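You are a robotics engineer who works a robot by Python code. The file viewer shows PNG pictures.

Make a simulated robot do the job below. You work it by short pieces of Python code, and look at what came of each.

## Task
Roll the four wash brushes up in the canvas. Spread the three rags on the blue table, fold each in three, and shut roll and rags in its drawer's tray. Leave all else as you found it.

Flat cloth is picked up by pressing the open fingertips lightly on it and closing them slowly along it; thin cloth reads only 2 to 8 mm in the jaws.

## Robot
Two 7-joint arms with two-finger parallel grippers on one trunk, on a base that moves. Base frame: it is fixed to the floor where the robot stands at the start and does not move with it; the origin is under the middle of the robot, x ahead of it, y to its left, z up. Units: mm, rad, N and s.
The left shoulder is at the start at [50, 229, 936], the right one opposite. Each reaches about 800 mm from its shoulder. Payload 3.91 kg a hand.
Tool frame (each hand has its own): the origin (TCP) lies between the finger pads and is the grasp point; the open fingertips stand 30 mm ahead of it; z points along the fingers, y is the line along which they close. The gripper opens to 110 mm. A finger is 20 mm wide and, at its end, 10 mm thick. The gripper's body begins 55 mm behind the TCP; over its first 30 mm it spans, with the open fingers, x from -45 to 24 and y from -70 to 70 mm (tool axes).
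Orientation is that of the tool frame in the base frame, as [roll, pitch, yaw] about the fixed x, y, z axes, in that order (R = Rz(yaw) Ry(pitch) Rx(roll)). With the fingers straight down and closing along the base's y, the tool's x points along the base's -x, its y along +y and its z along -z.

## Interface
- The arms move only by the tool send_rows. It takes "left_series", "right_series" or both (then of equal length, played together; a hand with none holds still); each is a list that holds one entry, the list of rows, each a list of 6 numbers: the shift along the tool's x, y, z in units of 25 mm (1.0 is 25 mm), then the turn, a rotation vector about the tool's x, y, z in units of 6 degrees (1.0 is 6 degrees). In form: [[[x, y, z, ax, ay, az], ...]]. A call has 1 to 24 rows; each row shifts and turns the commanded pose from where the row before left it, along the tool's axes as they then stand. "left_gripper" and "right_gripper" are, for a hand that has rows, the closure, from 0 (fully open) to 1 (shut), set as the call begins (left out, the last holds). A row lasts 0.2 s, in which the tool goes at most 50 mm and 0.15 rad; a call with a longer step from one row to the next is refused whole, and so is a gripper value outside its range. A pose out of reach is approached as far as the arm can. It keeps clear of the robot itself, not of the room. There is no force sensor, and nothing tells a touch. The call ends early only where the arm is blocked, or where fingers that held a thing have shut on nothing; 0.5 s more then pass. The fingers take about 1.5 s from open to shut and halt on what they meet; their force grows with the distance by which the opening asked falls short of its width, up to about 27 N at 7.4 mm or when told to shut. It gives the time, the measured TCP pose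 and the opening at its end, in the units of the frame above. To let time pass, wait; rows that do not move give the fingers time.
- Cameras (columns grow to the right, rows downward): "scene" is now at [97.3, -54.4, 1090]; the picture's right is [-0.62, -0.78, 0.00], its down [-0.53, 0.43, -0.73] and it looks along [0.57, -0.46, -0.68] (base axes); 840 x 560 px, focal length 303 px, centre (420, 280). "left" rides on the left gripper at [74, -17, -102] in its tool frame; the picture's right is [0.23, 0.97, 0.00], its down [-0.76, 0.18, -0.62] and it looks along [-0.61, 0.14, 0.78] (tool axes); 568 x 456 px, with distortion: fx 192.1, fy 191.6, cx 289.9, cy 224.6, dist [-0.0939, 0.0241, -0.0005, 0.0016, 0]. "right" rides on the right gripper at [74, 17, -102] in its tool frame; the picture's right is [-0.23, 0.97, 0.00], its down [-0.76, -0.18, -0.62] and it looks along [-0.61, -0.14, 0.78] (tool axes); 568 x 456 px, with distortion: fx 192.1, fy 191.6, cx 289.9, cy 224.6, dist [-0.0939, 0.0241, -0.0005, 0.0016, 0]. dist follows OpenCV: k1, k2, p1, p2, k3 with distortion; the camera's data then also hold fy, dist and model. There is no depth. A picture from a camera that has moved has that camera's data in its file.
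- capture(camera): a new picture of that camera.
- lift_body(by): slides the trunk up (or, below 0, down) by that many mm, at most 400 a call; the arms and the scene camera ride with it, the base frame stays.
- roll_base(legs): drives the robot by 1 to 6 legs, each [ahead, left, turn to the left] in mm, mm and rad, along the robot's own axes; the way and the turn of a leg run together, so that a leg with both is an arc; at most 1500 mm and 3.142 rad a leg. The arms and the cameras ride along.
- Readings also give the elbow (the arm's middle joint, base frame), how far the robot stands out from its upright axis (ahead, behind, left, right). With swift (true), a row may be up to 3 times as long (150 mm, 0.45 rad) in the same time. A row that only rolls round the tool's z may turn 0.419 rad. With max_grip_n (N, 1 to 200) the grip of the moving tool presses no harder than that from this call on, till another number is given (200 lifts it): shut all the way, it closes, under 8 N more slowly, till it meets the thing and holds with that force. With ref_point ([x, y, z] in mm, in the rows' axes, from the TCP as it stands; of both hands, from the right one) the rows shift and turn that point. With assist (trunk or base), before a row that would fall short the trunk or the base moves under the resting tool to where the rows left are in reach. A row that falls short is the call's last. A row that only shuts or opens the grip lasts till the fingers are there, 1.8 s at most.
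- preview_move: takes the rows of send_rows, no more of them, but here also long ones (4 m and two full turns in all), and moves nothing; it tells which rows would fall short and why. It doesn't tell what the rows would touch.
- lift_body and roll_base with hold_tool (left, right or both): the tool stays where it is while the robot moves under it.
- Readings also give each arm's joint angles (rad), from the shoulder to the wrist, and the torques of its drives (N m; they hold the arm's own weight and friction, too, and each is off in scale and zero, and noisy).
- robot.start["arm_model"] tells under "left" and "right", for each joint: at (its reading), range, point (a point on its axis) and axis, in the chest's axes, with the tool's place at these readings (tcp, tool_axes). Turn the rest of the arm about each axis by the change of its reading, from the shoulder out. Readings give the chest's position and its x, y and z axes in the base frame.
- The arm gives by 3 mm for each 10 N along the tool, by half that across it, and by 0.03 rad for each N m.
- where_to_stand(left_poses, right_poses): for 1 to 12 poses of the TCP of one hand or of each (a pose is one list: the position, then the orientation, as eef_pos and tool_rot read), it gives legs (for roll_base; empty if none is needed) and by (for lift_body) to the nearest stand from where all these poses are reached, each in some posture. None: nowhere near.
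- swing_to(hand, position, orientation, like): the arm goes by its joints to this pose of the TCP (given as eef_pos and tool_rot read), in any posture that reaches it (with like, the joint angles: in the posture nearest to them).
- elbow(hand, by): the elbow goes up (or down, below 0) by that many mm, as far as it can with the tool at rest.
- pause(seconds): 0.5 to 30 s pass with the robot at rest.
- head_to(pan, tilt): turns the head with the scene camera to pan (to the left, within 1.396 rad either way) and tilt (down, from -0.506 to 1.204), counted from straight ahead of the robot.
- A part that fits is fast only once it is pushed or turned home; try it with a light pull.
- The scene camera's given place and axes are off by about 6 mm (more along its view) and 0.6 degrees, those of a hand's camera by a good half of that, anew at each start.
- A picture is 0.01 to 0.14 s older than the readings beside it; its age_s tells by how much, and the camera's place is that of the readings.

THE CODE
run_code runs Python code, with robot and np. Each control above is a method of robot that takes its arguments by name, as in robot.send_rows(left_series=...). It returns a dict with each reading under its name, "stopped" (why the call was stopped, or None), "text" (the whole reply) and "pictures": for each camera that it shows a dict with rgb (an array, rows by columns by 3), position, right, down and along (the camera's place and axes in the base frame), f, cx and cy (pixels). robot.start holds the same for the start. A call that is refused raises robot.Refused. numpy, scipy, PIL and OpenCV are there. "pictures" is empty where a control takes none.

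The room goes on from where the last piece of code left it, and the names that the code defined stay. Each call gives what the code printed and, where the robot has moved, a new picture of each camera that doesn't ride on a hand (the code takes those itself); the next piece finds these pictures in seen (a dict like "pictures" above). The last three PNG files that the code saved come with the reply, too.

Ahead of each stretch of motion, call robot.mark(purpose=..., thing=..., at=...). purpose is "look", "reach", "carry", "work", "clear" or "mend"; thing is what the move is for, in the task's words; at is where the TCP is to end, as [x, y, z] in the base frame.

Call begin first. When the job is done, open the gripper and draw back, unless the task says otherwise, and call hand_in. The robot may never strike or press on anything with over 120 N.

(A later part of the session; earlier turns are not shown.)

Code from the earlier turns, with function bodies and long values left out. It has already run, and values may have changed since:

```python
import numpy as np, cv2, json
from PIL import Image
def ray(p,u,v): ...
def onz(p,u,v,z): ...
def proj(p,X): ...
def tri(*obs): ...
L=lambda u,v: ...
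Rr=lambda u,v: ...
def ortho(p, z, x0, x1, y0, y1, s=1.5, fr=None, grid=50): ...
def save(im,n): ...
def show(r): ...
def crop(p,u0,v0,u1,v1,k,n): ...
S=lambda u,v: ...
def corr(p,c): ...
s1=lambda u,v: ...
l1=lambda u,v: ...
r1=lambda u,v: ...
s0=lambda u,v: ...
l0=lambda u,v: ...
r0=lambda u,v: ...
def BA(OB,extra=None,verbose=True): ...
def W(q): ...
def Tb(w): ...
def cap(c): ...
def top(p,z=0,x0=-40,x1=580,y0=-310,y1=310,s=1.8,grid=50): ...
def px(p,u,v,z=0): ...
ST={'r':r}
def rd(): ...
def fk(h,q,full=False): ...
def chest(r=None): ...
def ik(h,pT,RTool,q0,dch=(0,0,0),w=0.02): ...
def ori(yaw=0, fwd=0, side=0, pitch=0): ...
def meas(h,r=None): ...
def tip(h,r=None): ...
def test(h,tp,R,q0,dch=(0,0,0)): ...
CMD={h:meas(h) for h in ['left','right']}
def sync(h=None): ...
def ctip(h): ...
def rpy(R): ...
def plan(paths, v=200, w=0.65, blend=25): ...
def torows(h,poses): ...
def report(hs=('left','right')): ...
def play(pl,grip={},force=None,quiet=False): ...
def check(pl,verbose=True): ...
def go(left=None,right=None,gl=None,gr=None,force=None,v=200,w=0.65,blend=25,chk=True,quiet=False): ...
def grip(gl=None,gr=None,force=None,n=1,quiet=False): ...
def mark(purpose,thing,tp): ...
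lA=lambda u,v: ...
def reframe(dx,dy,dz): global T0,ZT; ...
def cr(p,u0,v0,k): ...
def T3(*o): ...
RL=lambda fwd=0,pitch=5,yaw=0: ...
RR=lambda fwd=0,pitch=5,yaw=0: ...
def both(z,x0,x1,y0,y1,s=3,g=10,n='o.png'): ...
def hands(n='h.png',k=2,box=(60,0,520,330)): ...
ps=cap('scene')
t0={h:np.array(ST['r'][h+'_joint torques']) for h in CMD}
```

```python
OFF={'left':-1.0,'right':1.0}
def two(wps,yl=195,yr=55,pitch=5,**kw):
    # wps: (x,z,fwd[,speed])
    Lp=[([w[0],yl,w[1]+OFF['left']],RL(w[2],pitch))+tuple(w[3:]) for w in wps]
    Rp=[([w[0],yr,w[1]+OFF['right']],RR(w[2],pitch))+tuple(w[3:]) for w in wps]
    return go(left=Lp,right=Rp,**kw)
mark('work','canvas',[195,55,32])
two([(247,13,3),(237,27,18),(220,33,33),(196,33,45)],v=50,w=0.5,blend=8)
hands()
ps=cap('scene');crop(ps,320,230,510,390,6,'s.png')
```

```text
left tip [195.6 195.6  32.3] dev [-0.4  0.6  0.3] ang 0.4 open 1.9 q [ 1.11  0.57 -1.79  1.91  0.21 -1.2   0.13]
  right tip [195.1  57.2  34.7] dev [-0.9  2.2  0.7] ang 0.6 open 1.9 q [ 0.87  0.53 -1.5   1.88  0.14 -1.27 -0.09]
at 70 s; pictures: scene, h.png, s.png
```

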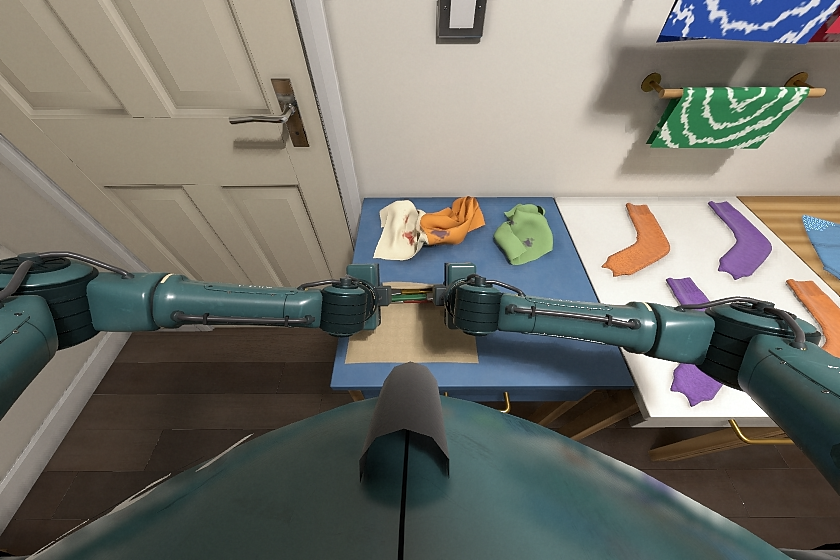

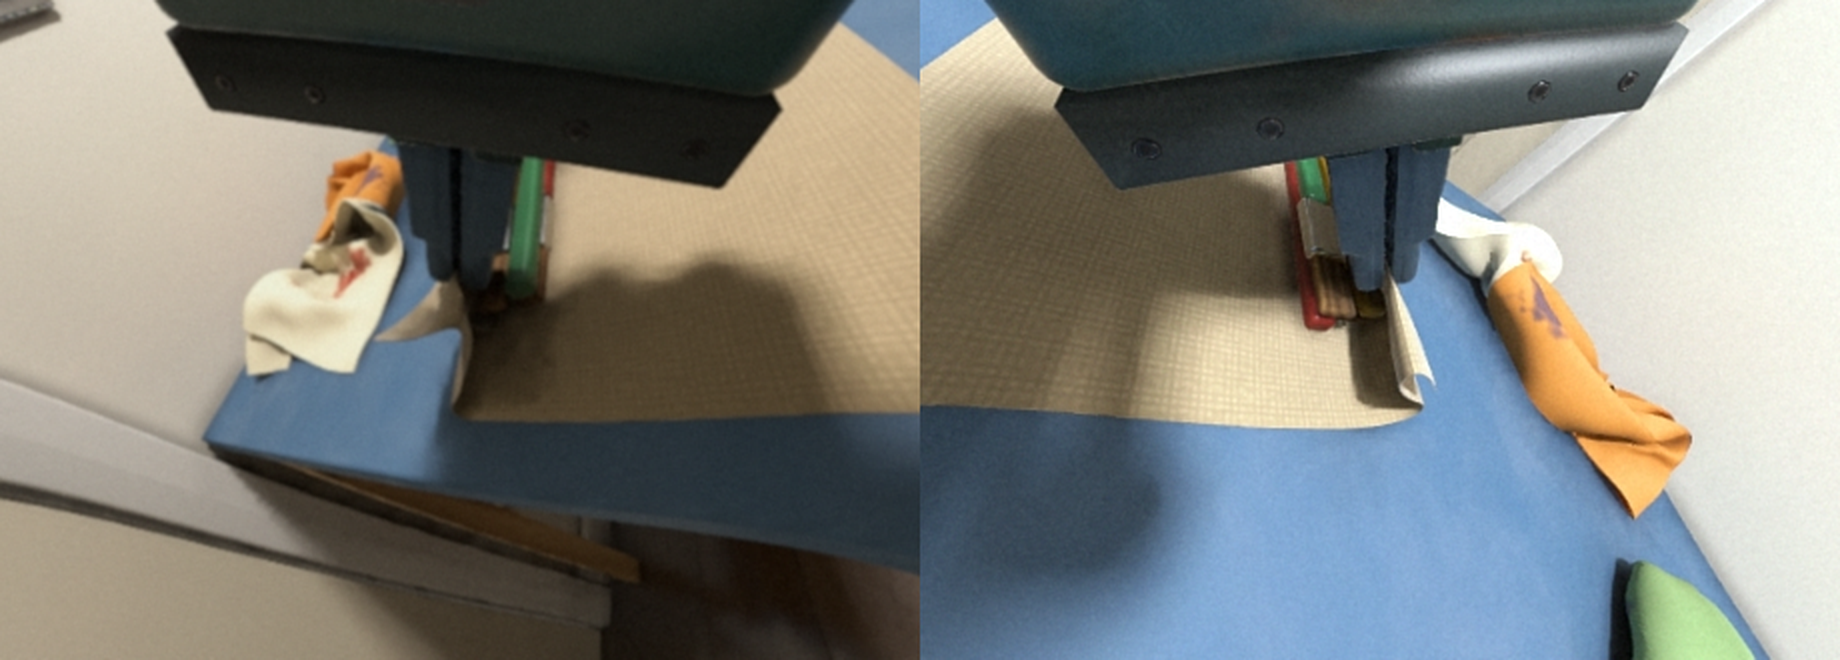

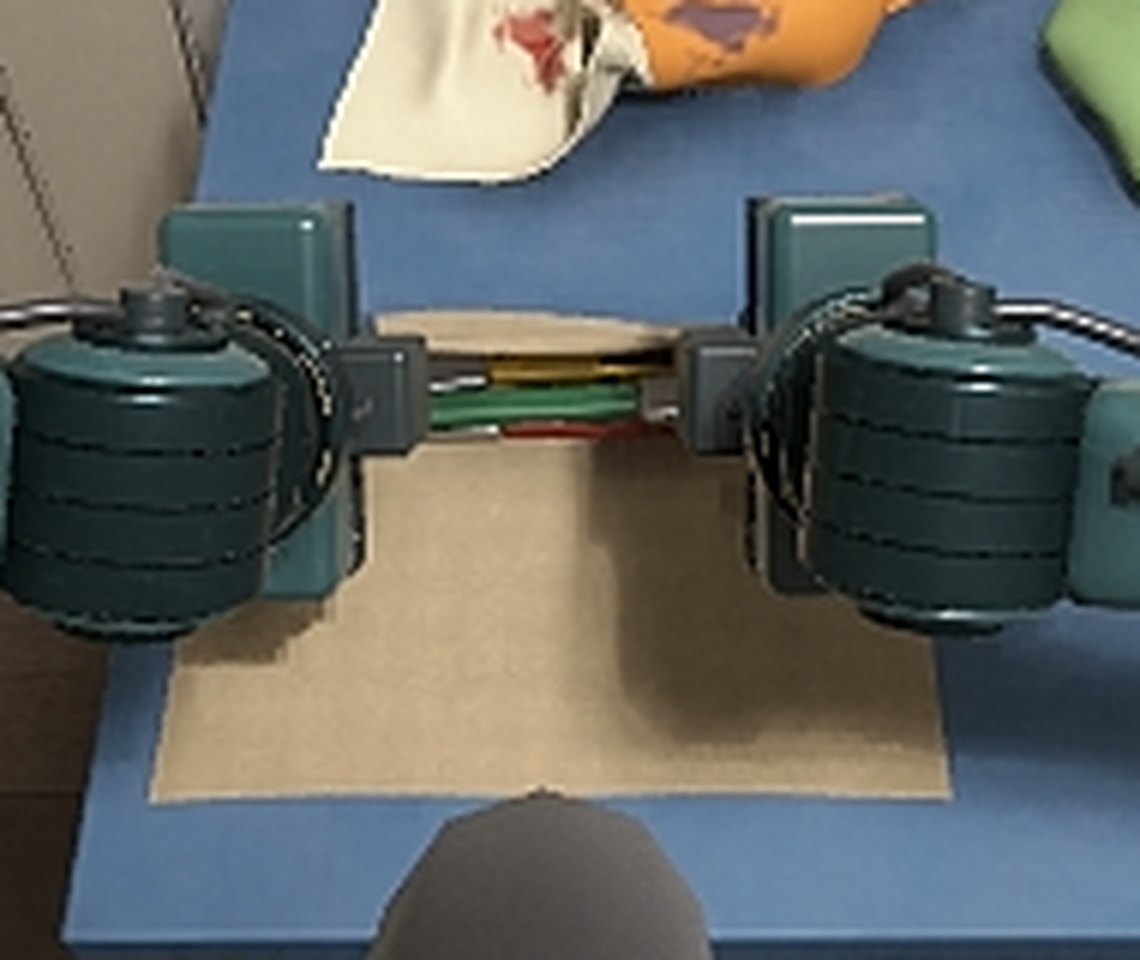

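```python
def sect(p,y,x0,x1,z0=-10,z1=70,s=5,g=10):
    H=int((z1-z0)*s);Wd=int((x1-x0)*s)
    Z,Xx=np.meshgrid(z1-(np.arange(H)+.5)/s,x0+(np.arange(Wd)+.5)/s,indexing='ij')
    uv=proj(p,W(np.stack([Xx.ravel(),np.full(Xx.size,float(y)),Z.ravel()],1))).astype(np.float32)
    im=np.ascontiguousarray(cv2.remap(p['rgb'],uv[:,0].reshape(H,Wd),uv[:,1].reshape(H,Wd),cv2.INTER_CUBIC));ov=im.copy()
    for x in range(int(np.ceil(x0/g)*g),int(x1)+1,g): cv2.line(ov,(int((x-x0)*s),0),(int((x-x0)*s),H),(255,255,0),1)
    for z in range(int(np.ceil(z0/g)*g),int(z1)+1,g): cv2.line(ov,(0,int((z1-z)*s)),(Wd,int((z1-z)*s)),(255,255,0),1)
    im=cv2.addWeighted(im,.8,ov,.2,0)
    for x in range(int(np.ceil(x0/g)*g),int(x1)+1,g): cv2.putText(im,str(x),(int((x-x0)*s)+1,12),0,.4,(255,0,255),1,cv2.LINE_AA)
    for z in range(int(np.ceil(z0/g)*g),int(z1)+1,g): cv2.putText(im,str(z),(1,int((z1-z)*s)-2),0,.4,(255,0,255),1,cv2.LINE_AA)
    return im
def sects(x0,x1,yl=(250,208),yr=(2,40),n='x.png',z1=70):
    a=cap('left');b=cap('right')
    save(np.vstack([np.hstack([sect(a,u,x0,x1,z1=z1),sect(b,v,x0,x1,z1=z1)]) for u,v in zip(yl,yr)]),n)
sects(110,260)
ps=cap('scene');save(top(ps,1,0,350,-50,300,3,20),'s.png')
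```

```text
at 70 s; pictures: x.png, s.png
```

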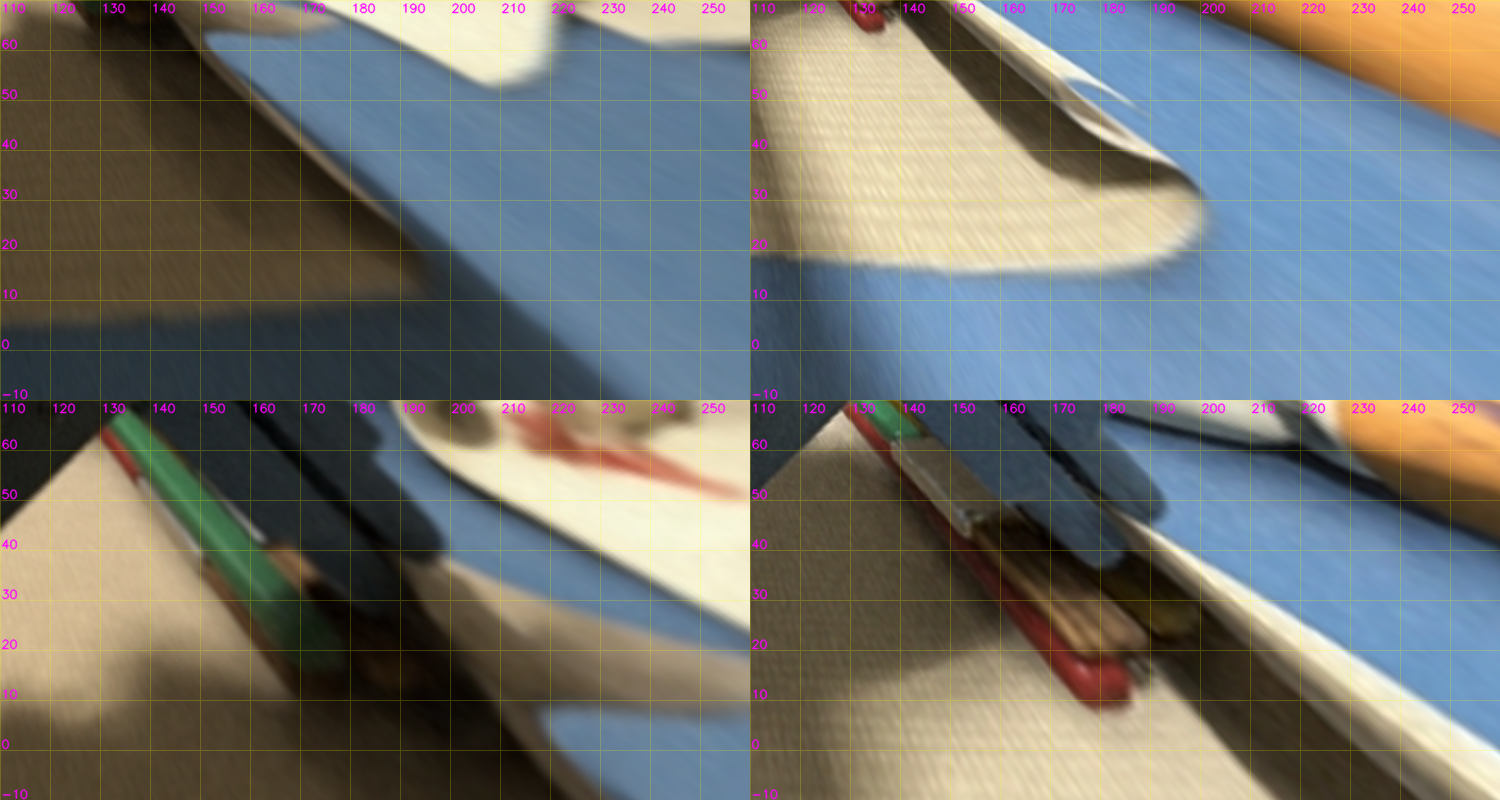

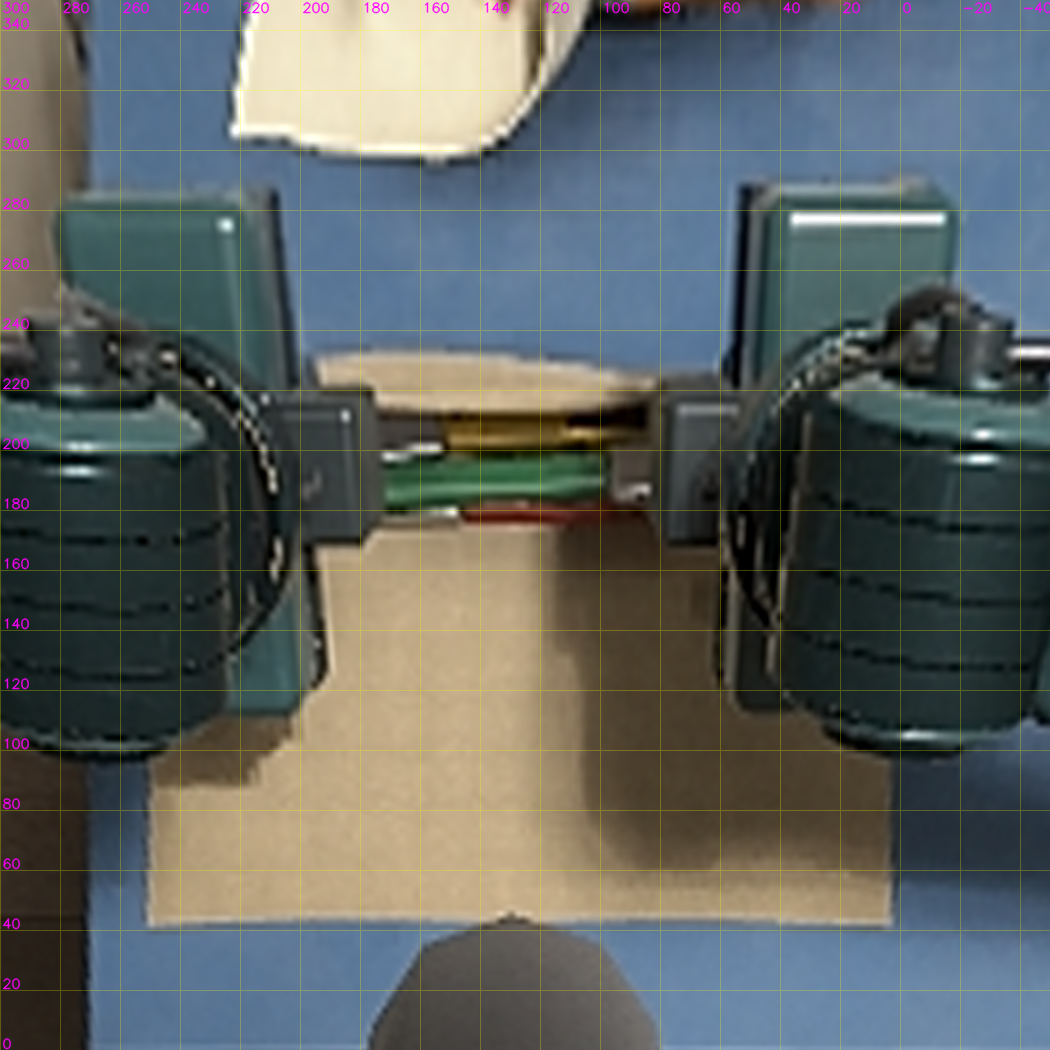

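```python
mark('work','canvas',[176,55,30])
two([(176,30,50)],v=40,w=0.5)
hands('h0.png')
mark('clear','canvas',[120,55,85])
f=np.radians(50);up=np.array([np.cos(f),np.sin(f)]);bk=np.array([-np.sin(f),np.cos(f)])
a=np.array([176,30])+up*21
two([(a[0],a[1],50)],v=50,gl=42,gr=42)
hands('h1.png')
b=a+bk*45
two([(b[0],b[1],48),(120,85,25)],v=90)
hands()
```

```text
left tip [175.4 195.2  29.3] dev [-0.6  0.2  0.3] ang 0.3 open 1.9 q [ 1.05  0.58 -1.82  1.96  0.02 -1.27  0.21]
  right tip [174.8  57.1  31.5] dev [-1.2  2.1  0.5] ang 0.3 open 1.9 q [ 0.81  0.54 -1.55  1.94 -0.05 -1.31 -0.01]
  left tip [188.3 195.8  45.3] dev [-1.2  0.8  0.3] ang 0.2 open 42.2 q [ 1.09  0.59 -1.79  1.96  0.08 -1.26  0.18]
  right tip [188.5  56.2  47.4] dev [-1.   1.2  0.4] ang 0.3 open 41.8 q [ 0.86  0.54 -1.54  1.94  0.01 -1.31 -0.03]
  left tip [119.2 196.   84.4] dev [-0.8  1.   0.4] ang 0.3 open 42.2 q [ 1.22  0.63 -1.64  2.14  0.74 -1.39 -0.01]
  right tip [119.3  56.9  86.7] dev [-0.7  1.9  0.7] ang 0.2 open 41.8 q [ 0.94  0.54 -1.35  2.1   0.63 -1.58 -0.17]
at 74 s; pictures: scene, h0.png, h1.png, h.png
```

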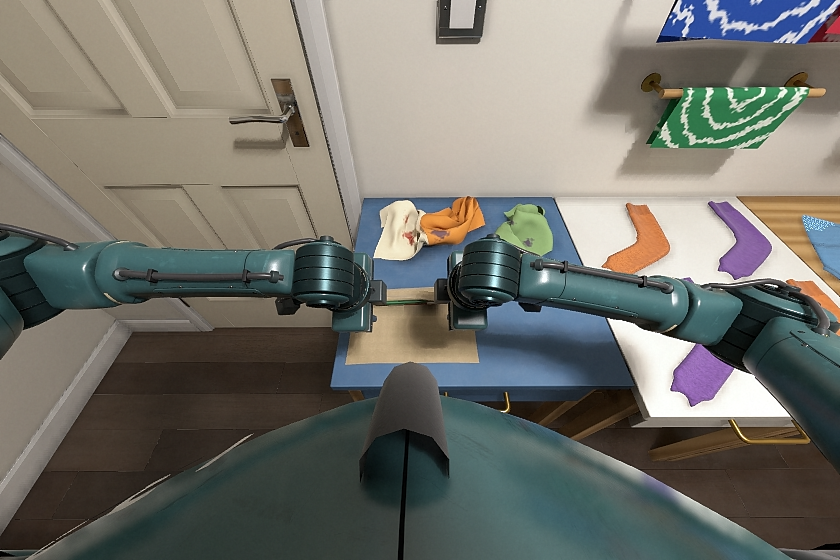

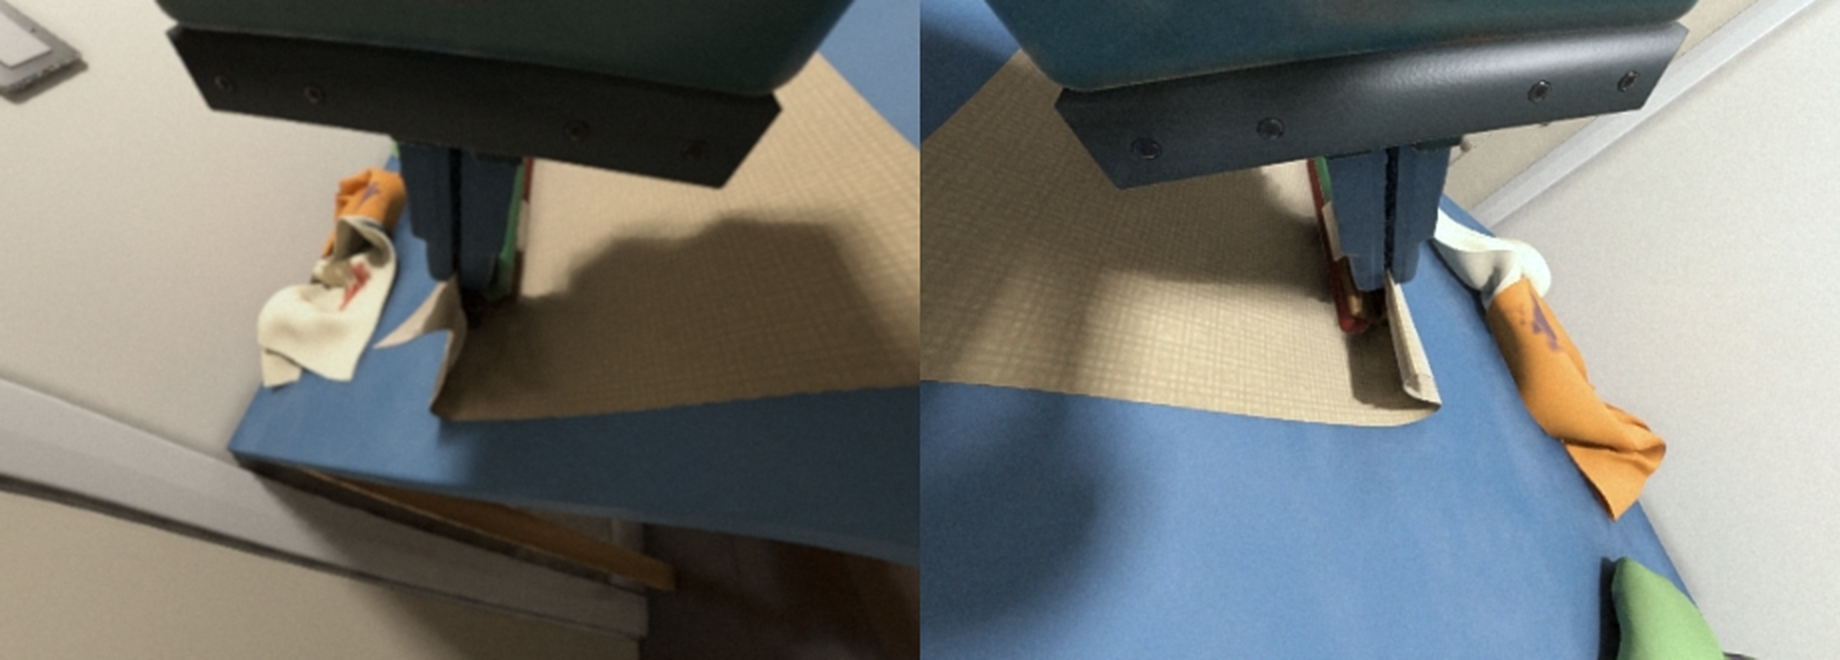

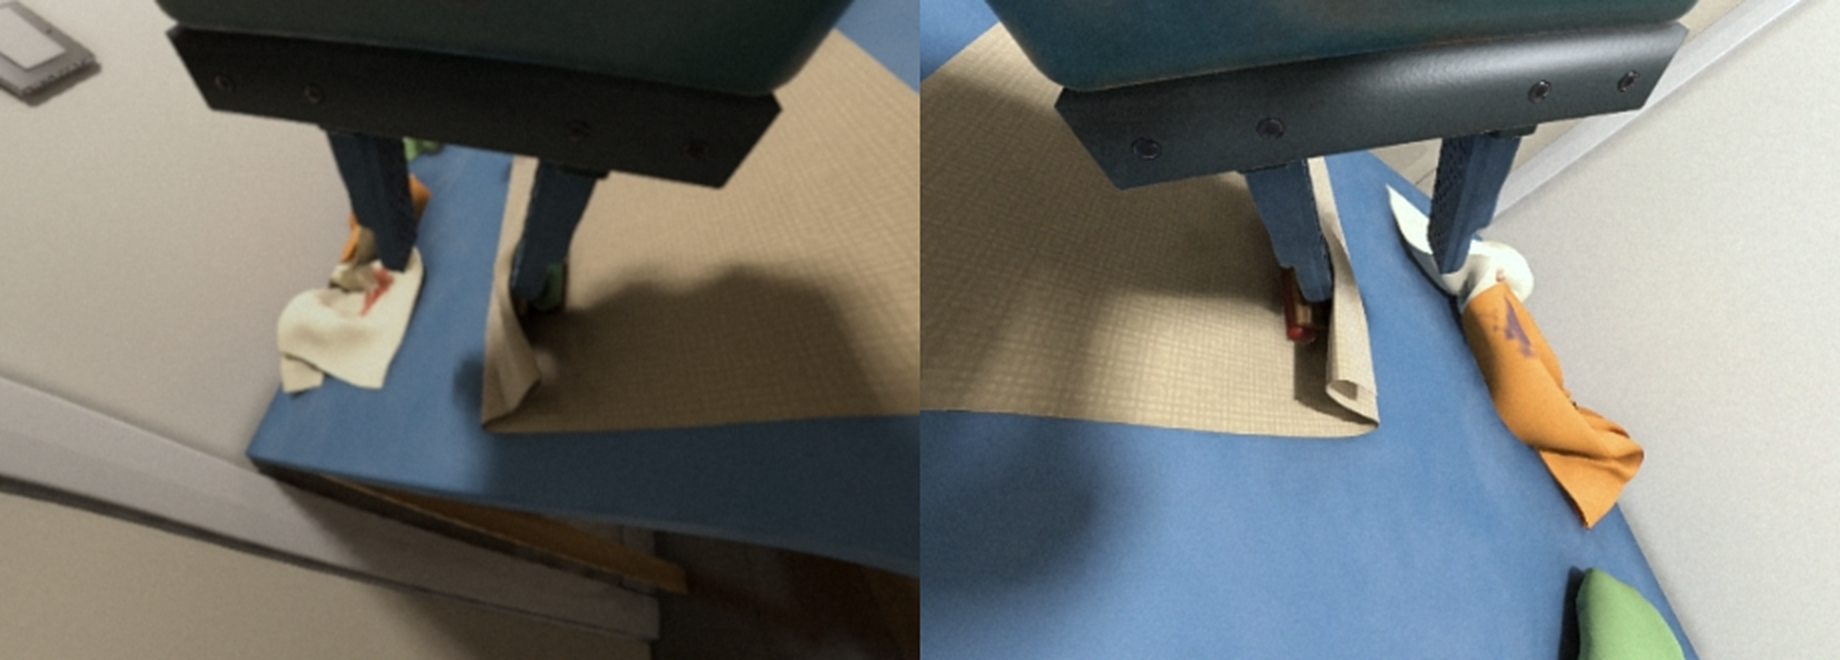

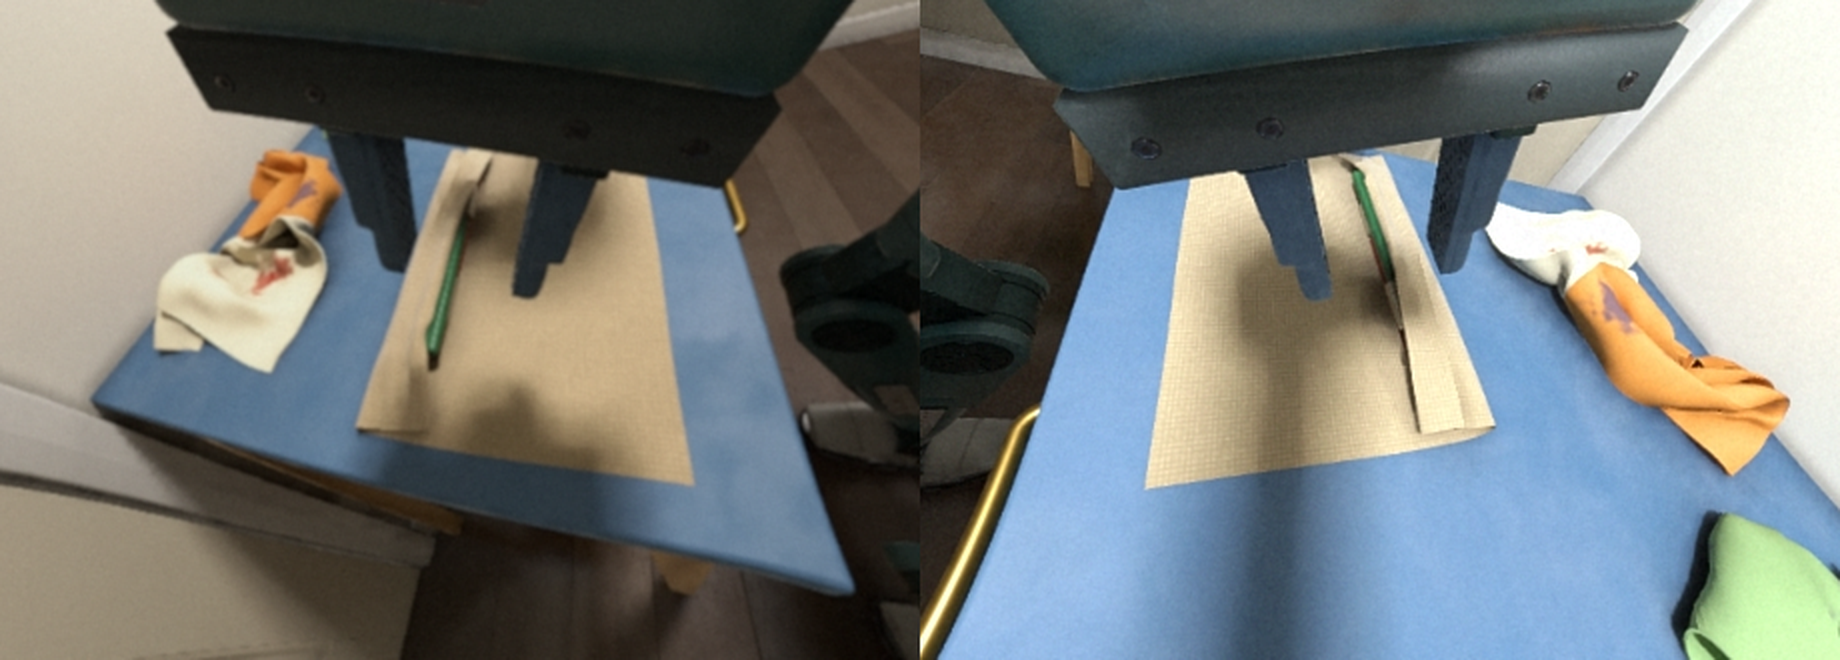

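```python
a,b=both(15,130,250,-20,270,3,10)
im=np.hstack([a['rgb'][90:270,240:360][::-1,::-1],b['rgb'][90:270,210:330][::-1,::-1]])
Image.fromarray(im).resize((im.shape[1]*6,im.shape[0]*6),Image.BICUBIC).save('h.png')
ps=cap('scene');crop(ps,340,260,490,380,7,'s.png')
```

```text
at 74 s; pictures: o.png, h.png, s.png
```

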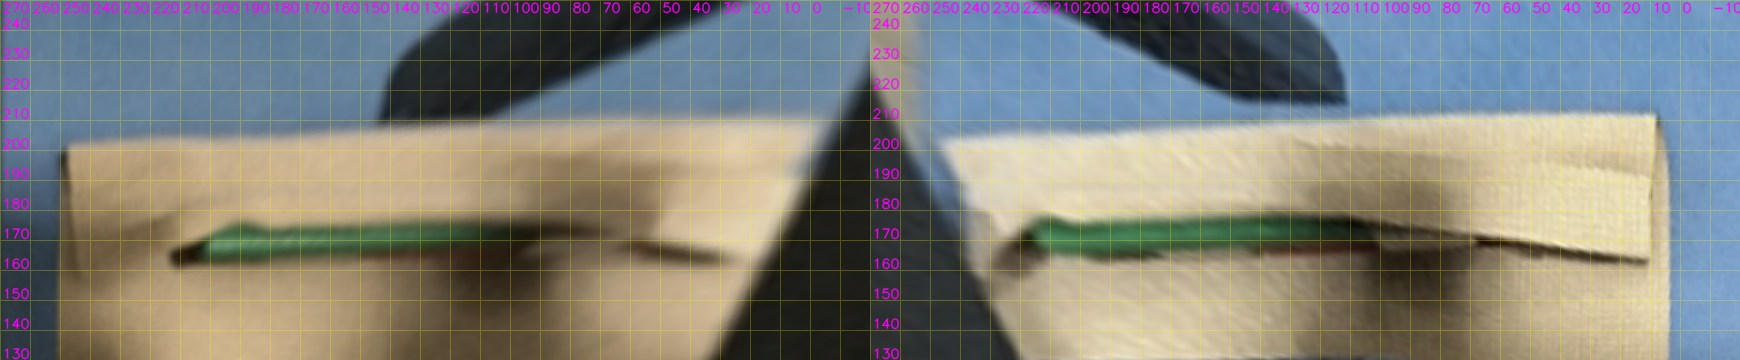

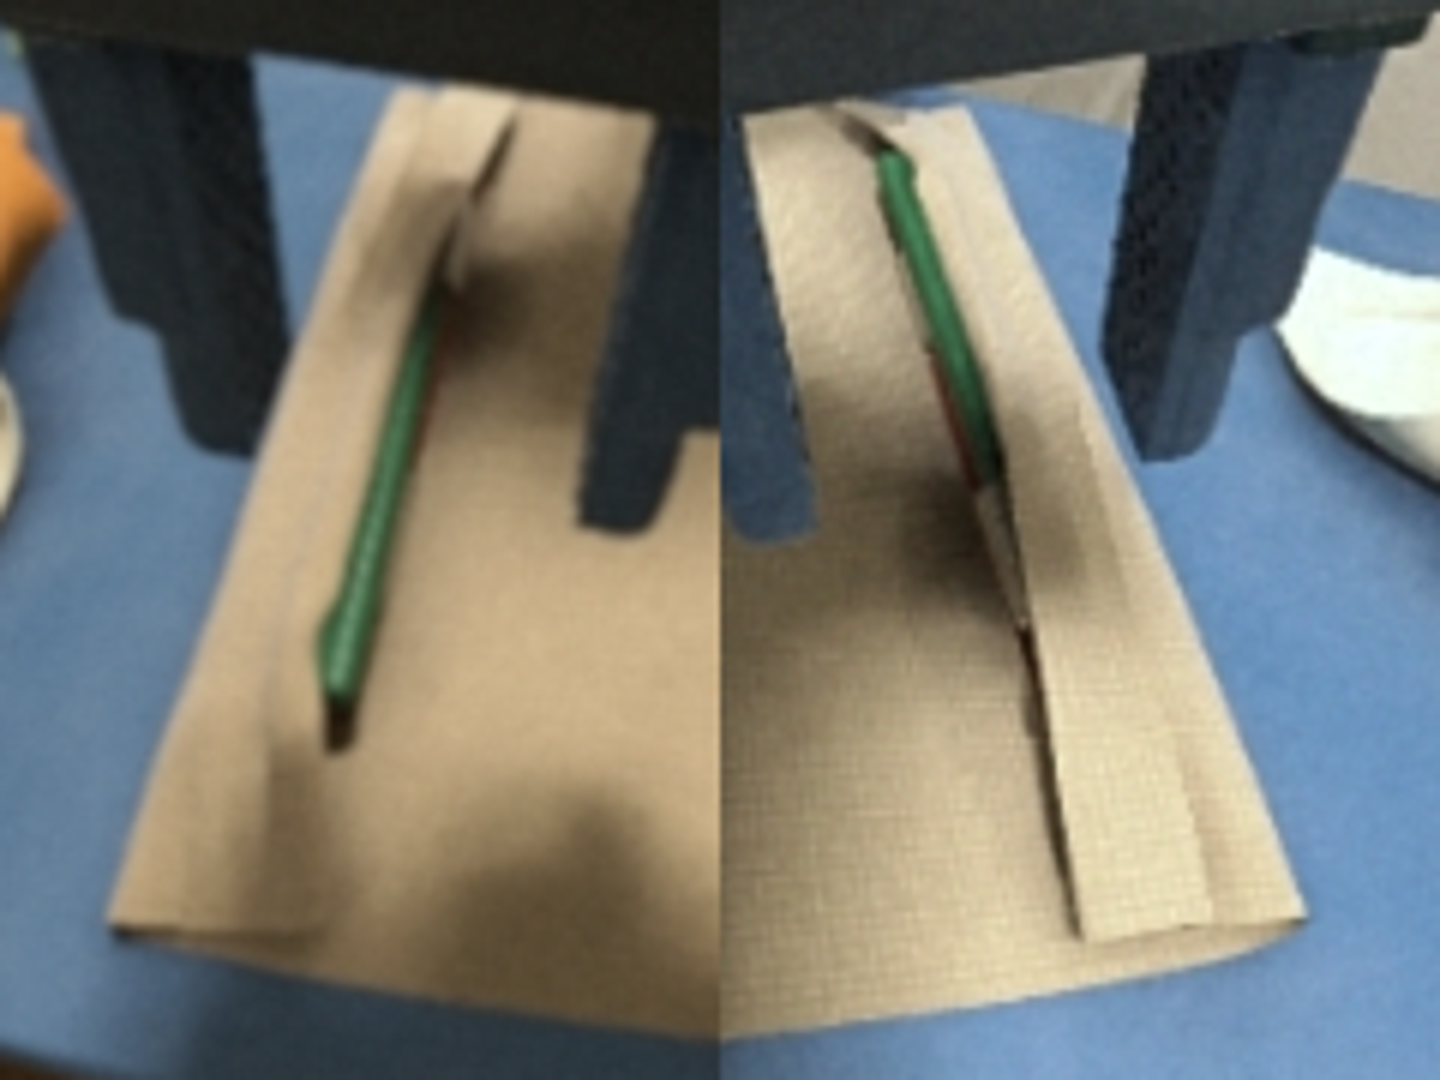

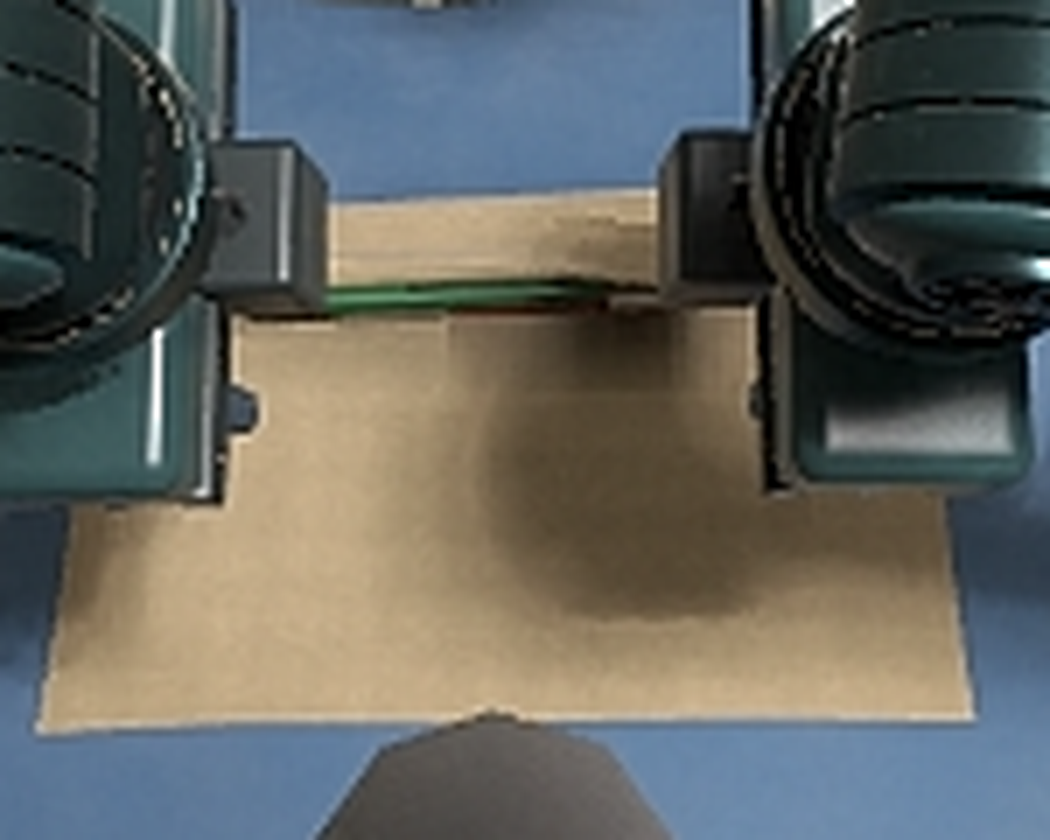

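```python
def avg(c,n=6):
    ps=[cap(c) for _ in range(n)];p=dict(ps[0]);p['rgb']=np.mean([q['rgb'] for q in ps],0).astype(np.uint8);return p
def enh(im,sig=25,k=3):
    f=im.astype(np.float32);bl=cv2.GaussianBlur(f,(0,0),sig);return np.clip(128+(f-bl)*k+(bl-128)*.5,0,255).astype(np.uint8)
a=avg('left');b=avg('right');s=avg('scene')
ims=[enh(top(p,23,140,230,-10,265,6,0)) for p in (a,b,s)]
for im in ims:
    for x in range(150,230,10): cv2.putText(im,'-'+str(x),(0,int((230-x)*6)+4),0,.45,(255,0,255),1)
    for y in range(0,265,20): cv2.putText(im,'|'+str(y),(int((265-y)*6)-2,12),0,.45,(255,0,255),1)
save(np.vstack(ims),'o.png')
```

```text
at 74 s; pictures: o.png
```

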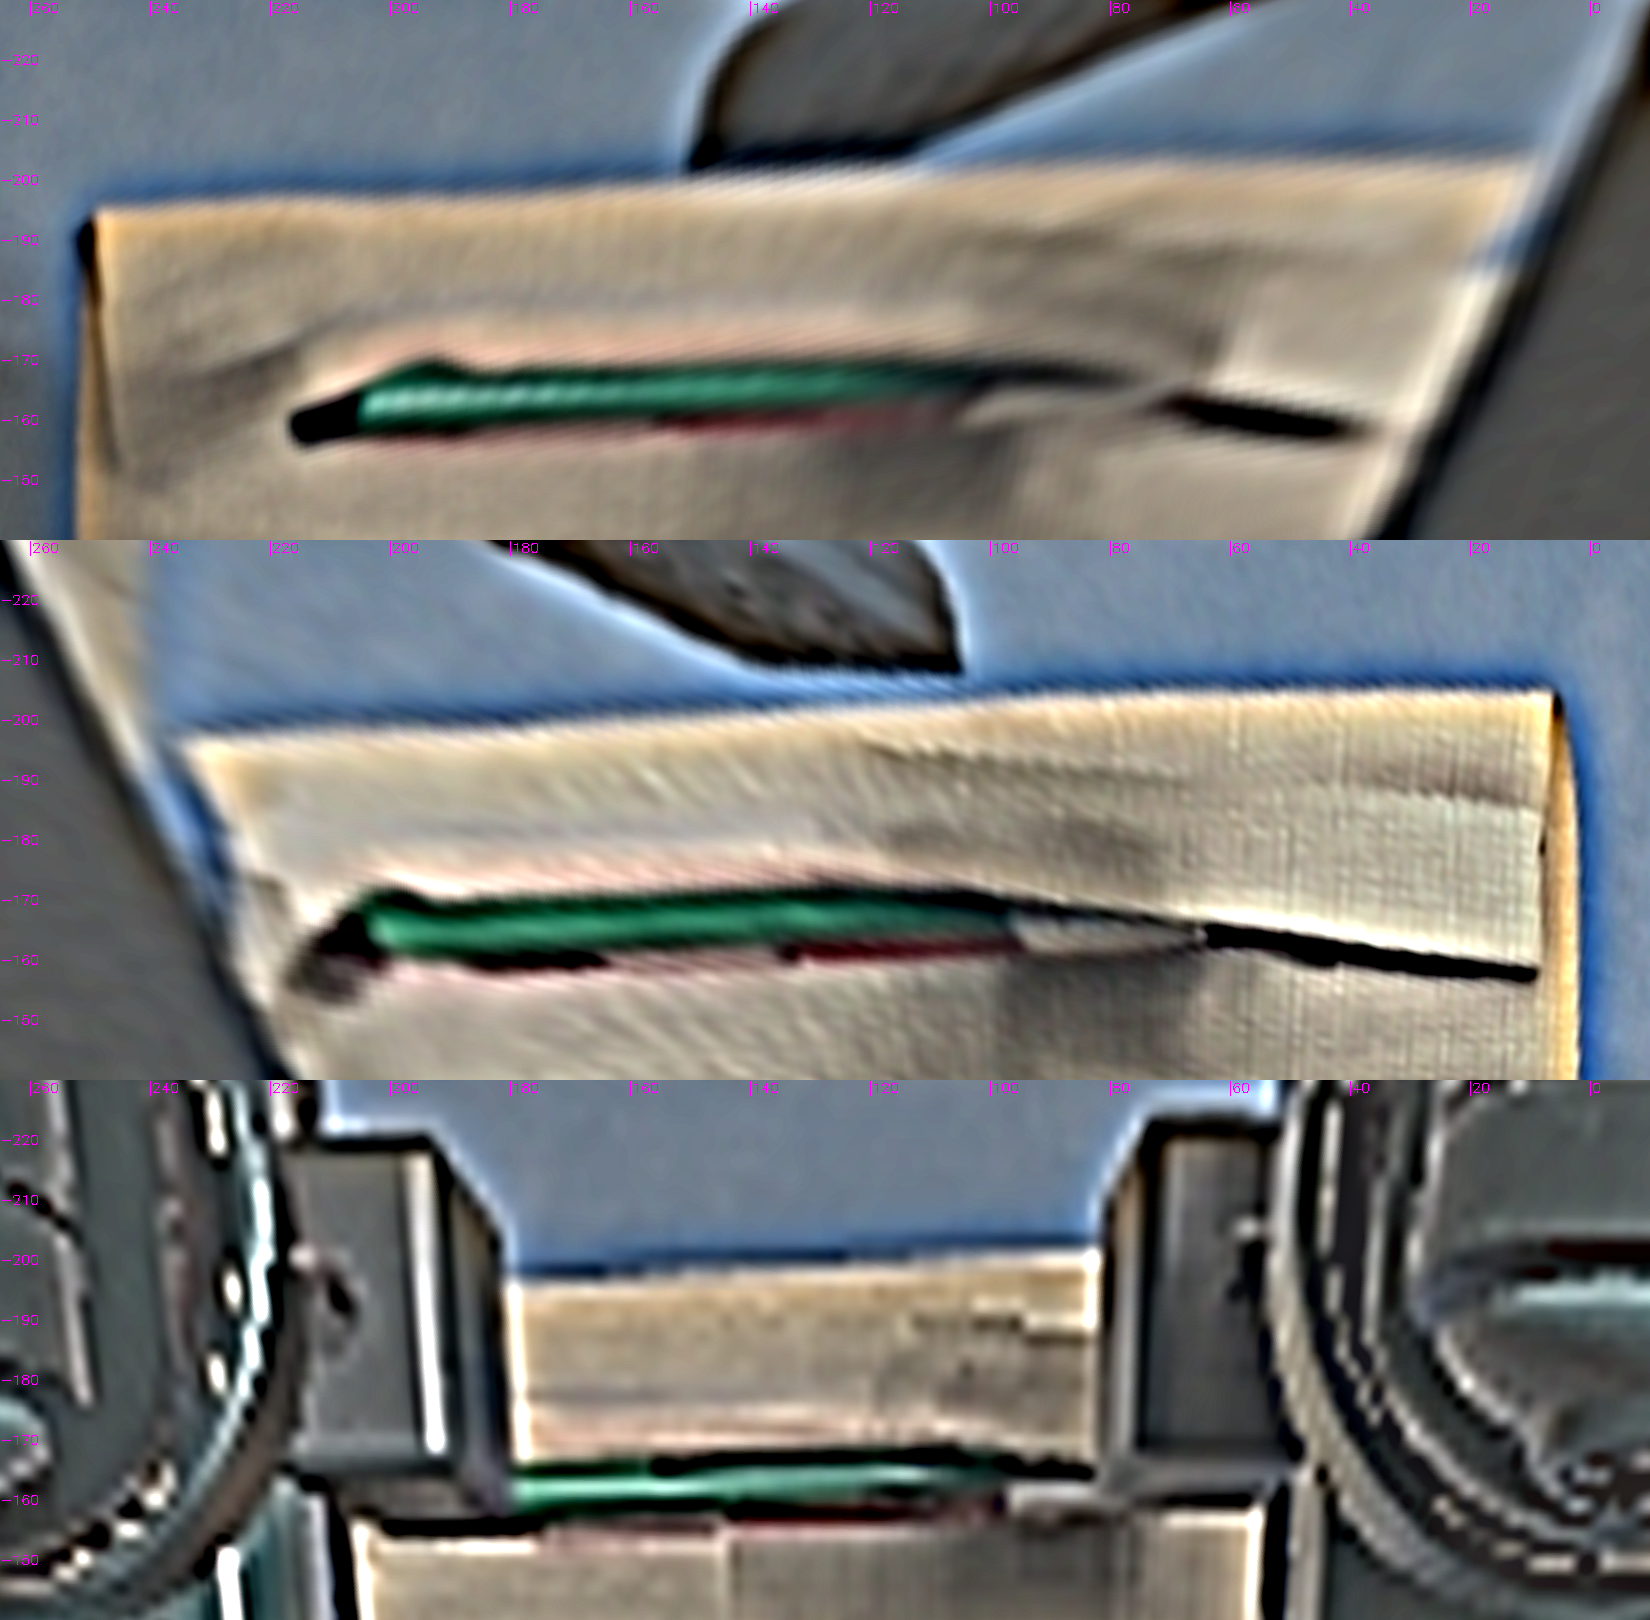

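```python
def edge2tip(x,z,fwd,op,which=-1,th=10):
    # put the outer tip edge of the near (-1) or far (+1) finger at (x,z)
    f=np.radians(fwd);u=np.array([np.cos(f),np.sin(f)])
    c=np.array([x,z])-which*(op/2+th)*u
    return (c[0],c[1],fwd)
mark('mend','canvas',[212,70,35])
two([edge2tip(180,55,20,42),edge2tip(186,33,20,42)+(80,),edge2tip(186,23,20,42)+(20,)],yl=185,yr=62)
for h in CMD: print(h,ST['r'][h+'_joint torques'])
hands(k=3,box=(140,40,440,300))
```

```text
left tip [214.3 185.8  33. ] dev [-0.8  0.8  0.4] ang 0.3 open 42.2 q [ 1.21  0.48 -1.64  1.63  0.92 -1.17 -0.3 ]
  right tip [214.6  63.5  34.2] dev [-0.5  1.5 -0.4] ang 0.1 open 41.8 q [ 0.98  0.41 -1.32  1.61  0.75 -1.35 -0.43]
left [12.66, -0.02, 6.63, 3.02, -0.38, 0.21, 0.07]
right [13.68, -0.52, 5.56, 3.21, -0.3, 0.27, 0.02]
at 76 s; pictures: scene, h.png
```

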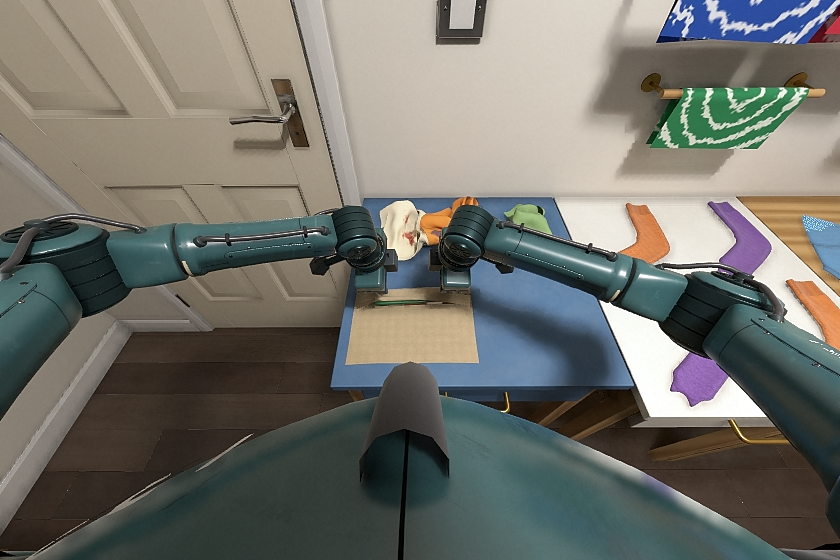

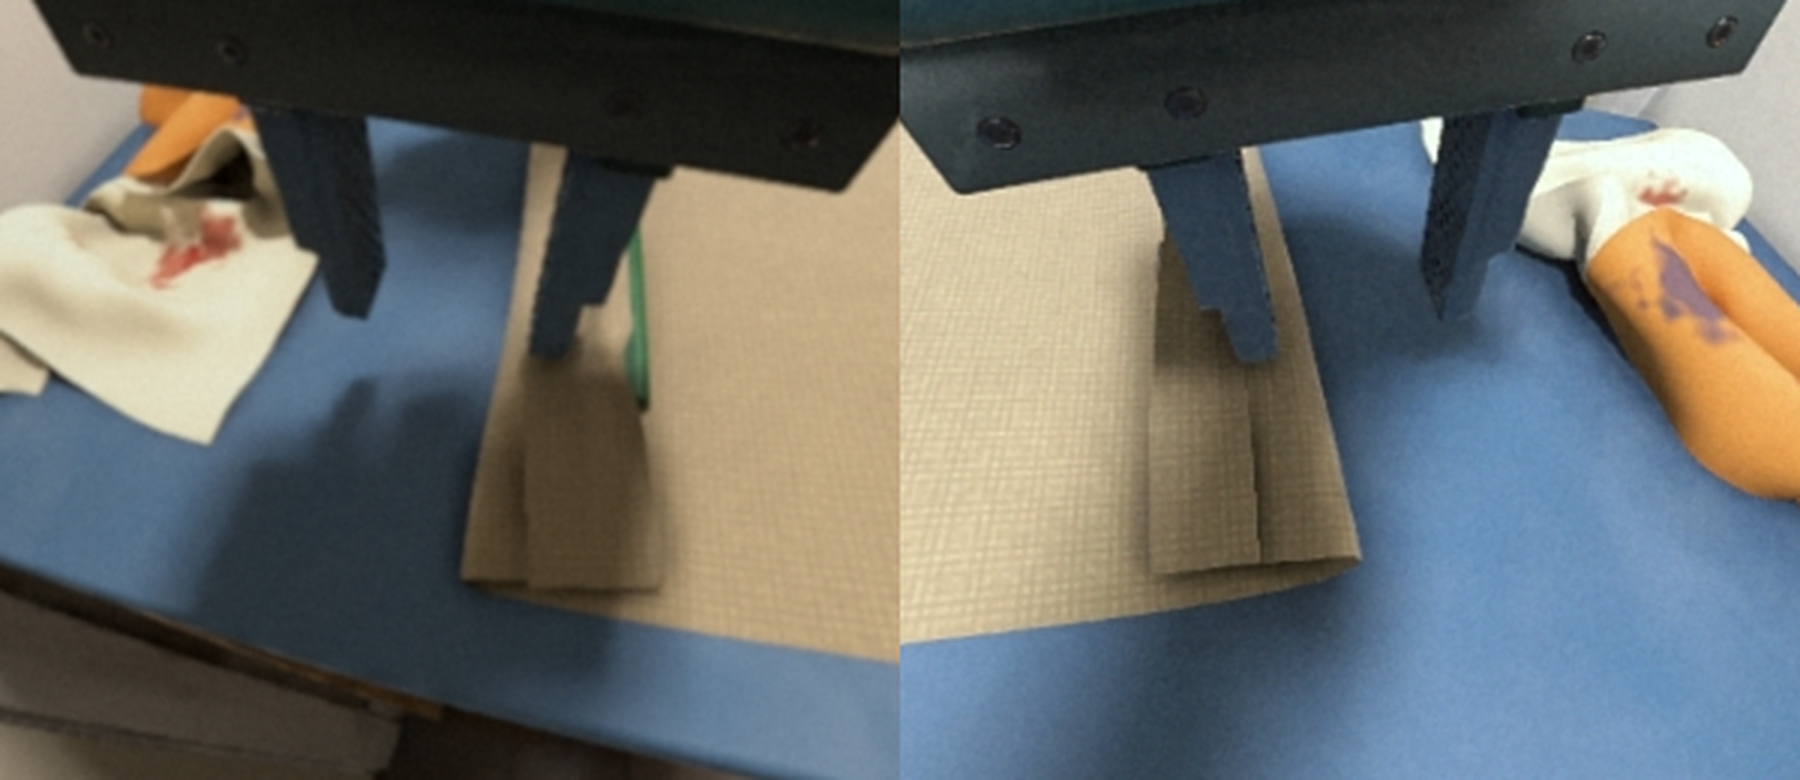

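```python
two([edge2tip(183,20.3,20,42)+(15,),edge2tip(176,20.3,20,42)+(20,)],yl=185,yr=62,blend=0)
for h in CMD: print(h,ST['r'][h+'_joint torques'])
hands(k=3,box=(140,40,440,300))
```

```text
left tip [204.2 185.7  30.7] dev [-0.9  0.7  0.8] ang 0.2 open 42.2 q [ 1.2   0.49 -1.64  1.67  0.9  -1.18 -0.27]
  right tip [204.4  63.5  31.7] dev [-0.7  1.5 -0.2] ang 0.2 open 41.8 q [ 0.96  0.42 -1.32  1.65  0.74 -1.36 -0.41]
left [11.99, 0.22, 6.44, 3.04, -0.33, 0.15, 0.12]
right [13.51, -0.25, 5.49, 3.31, -0.32, 0.13, 0.04]
at 77 s; pictures: scene, h.png
```

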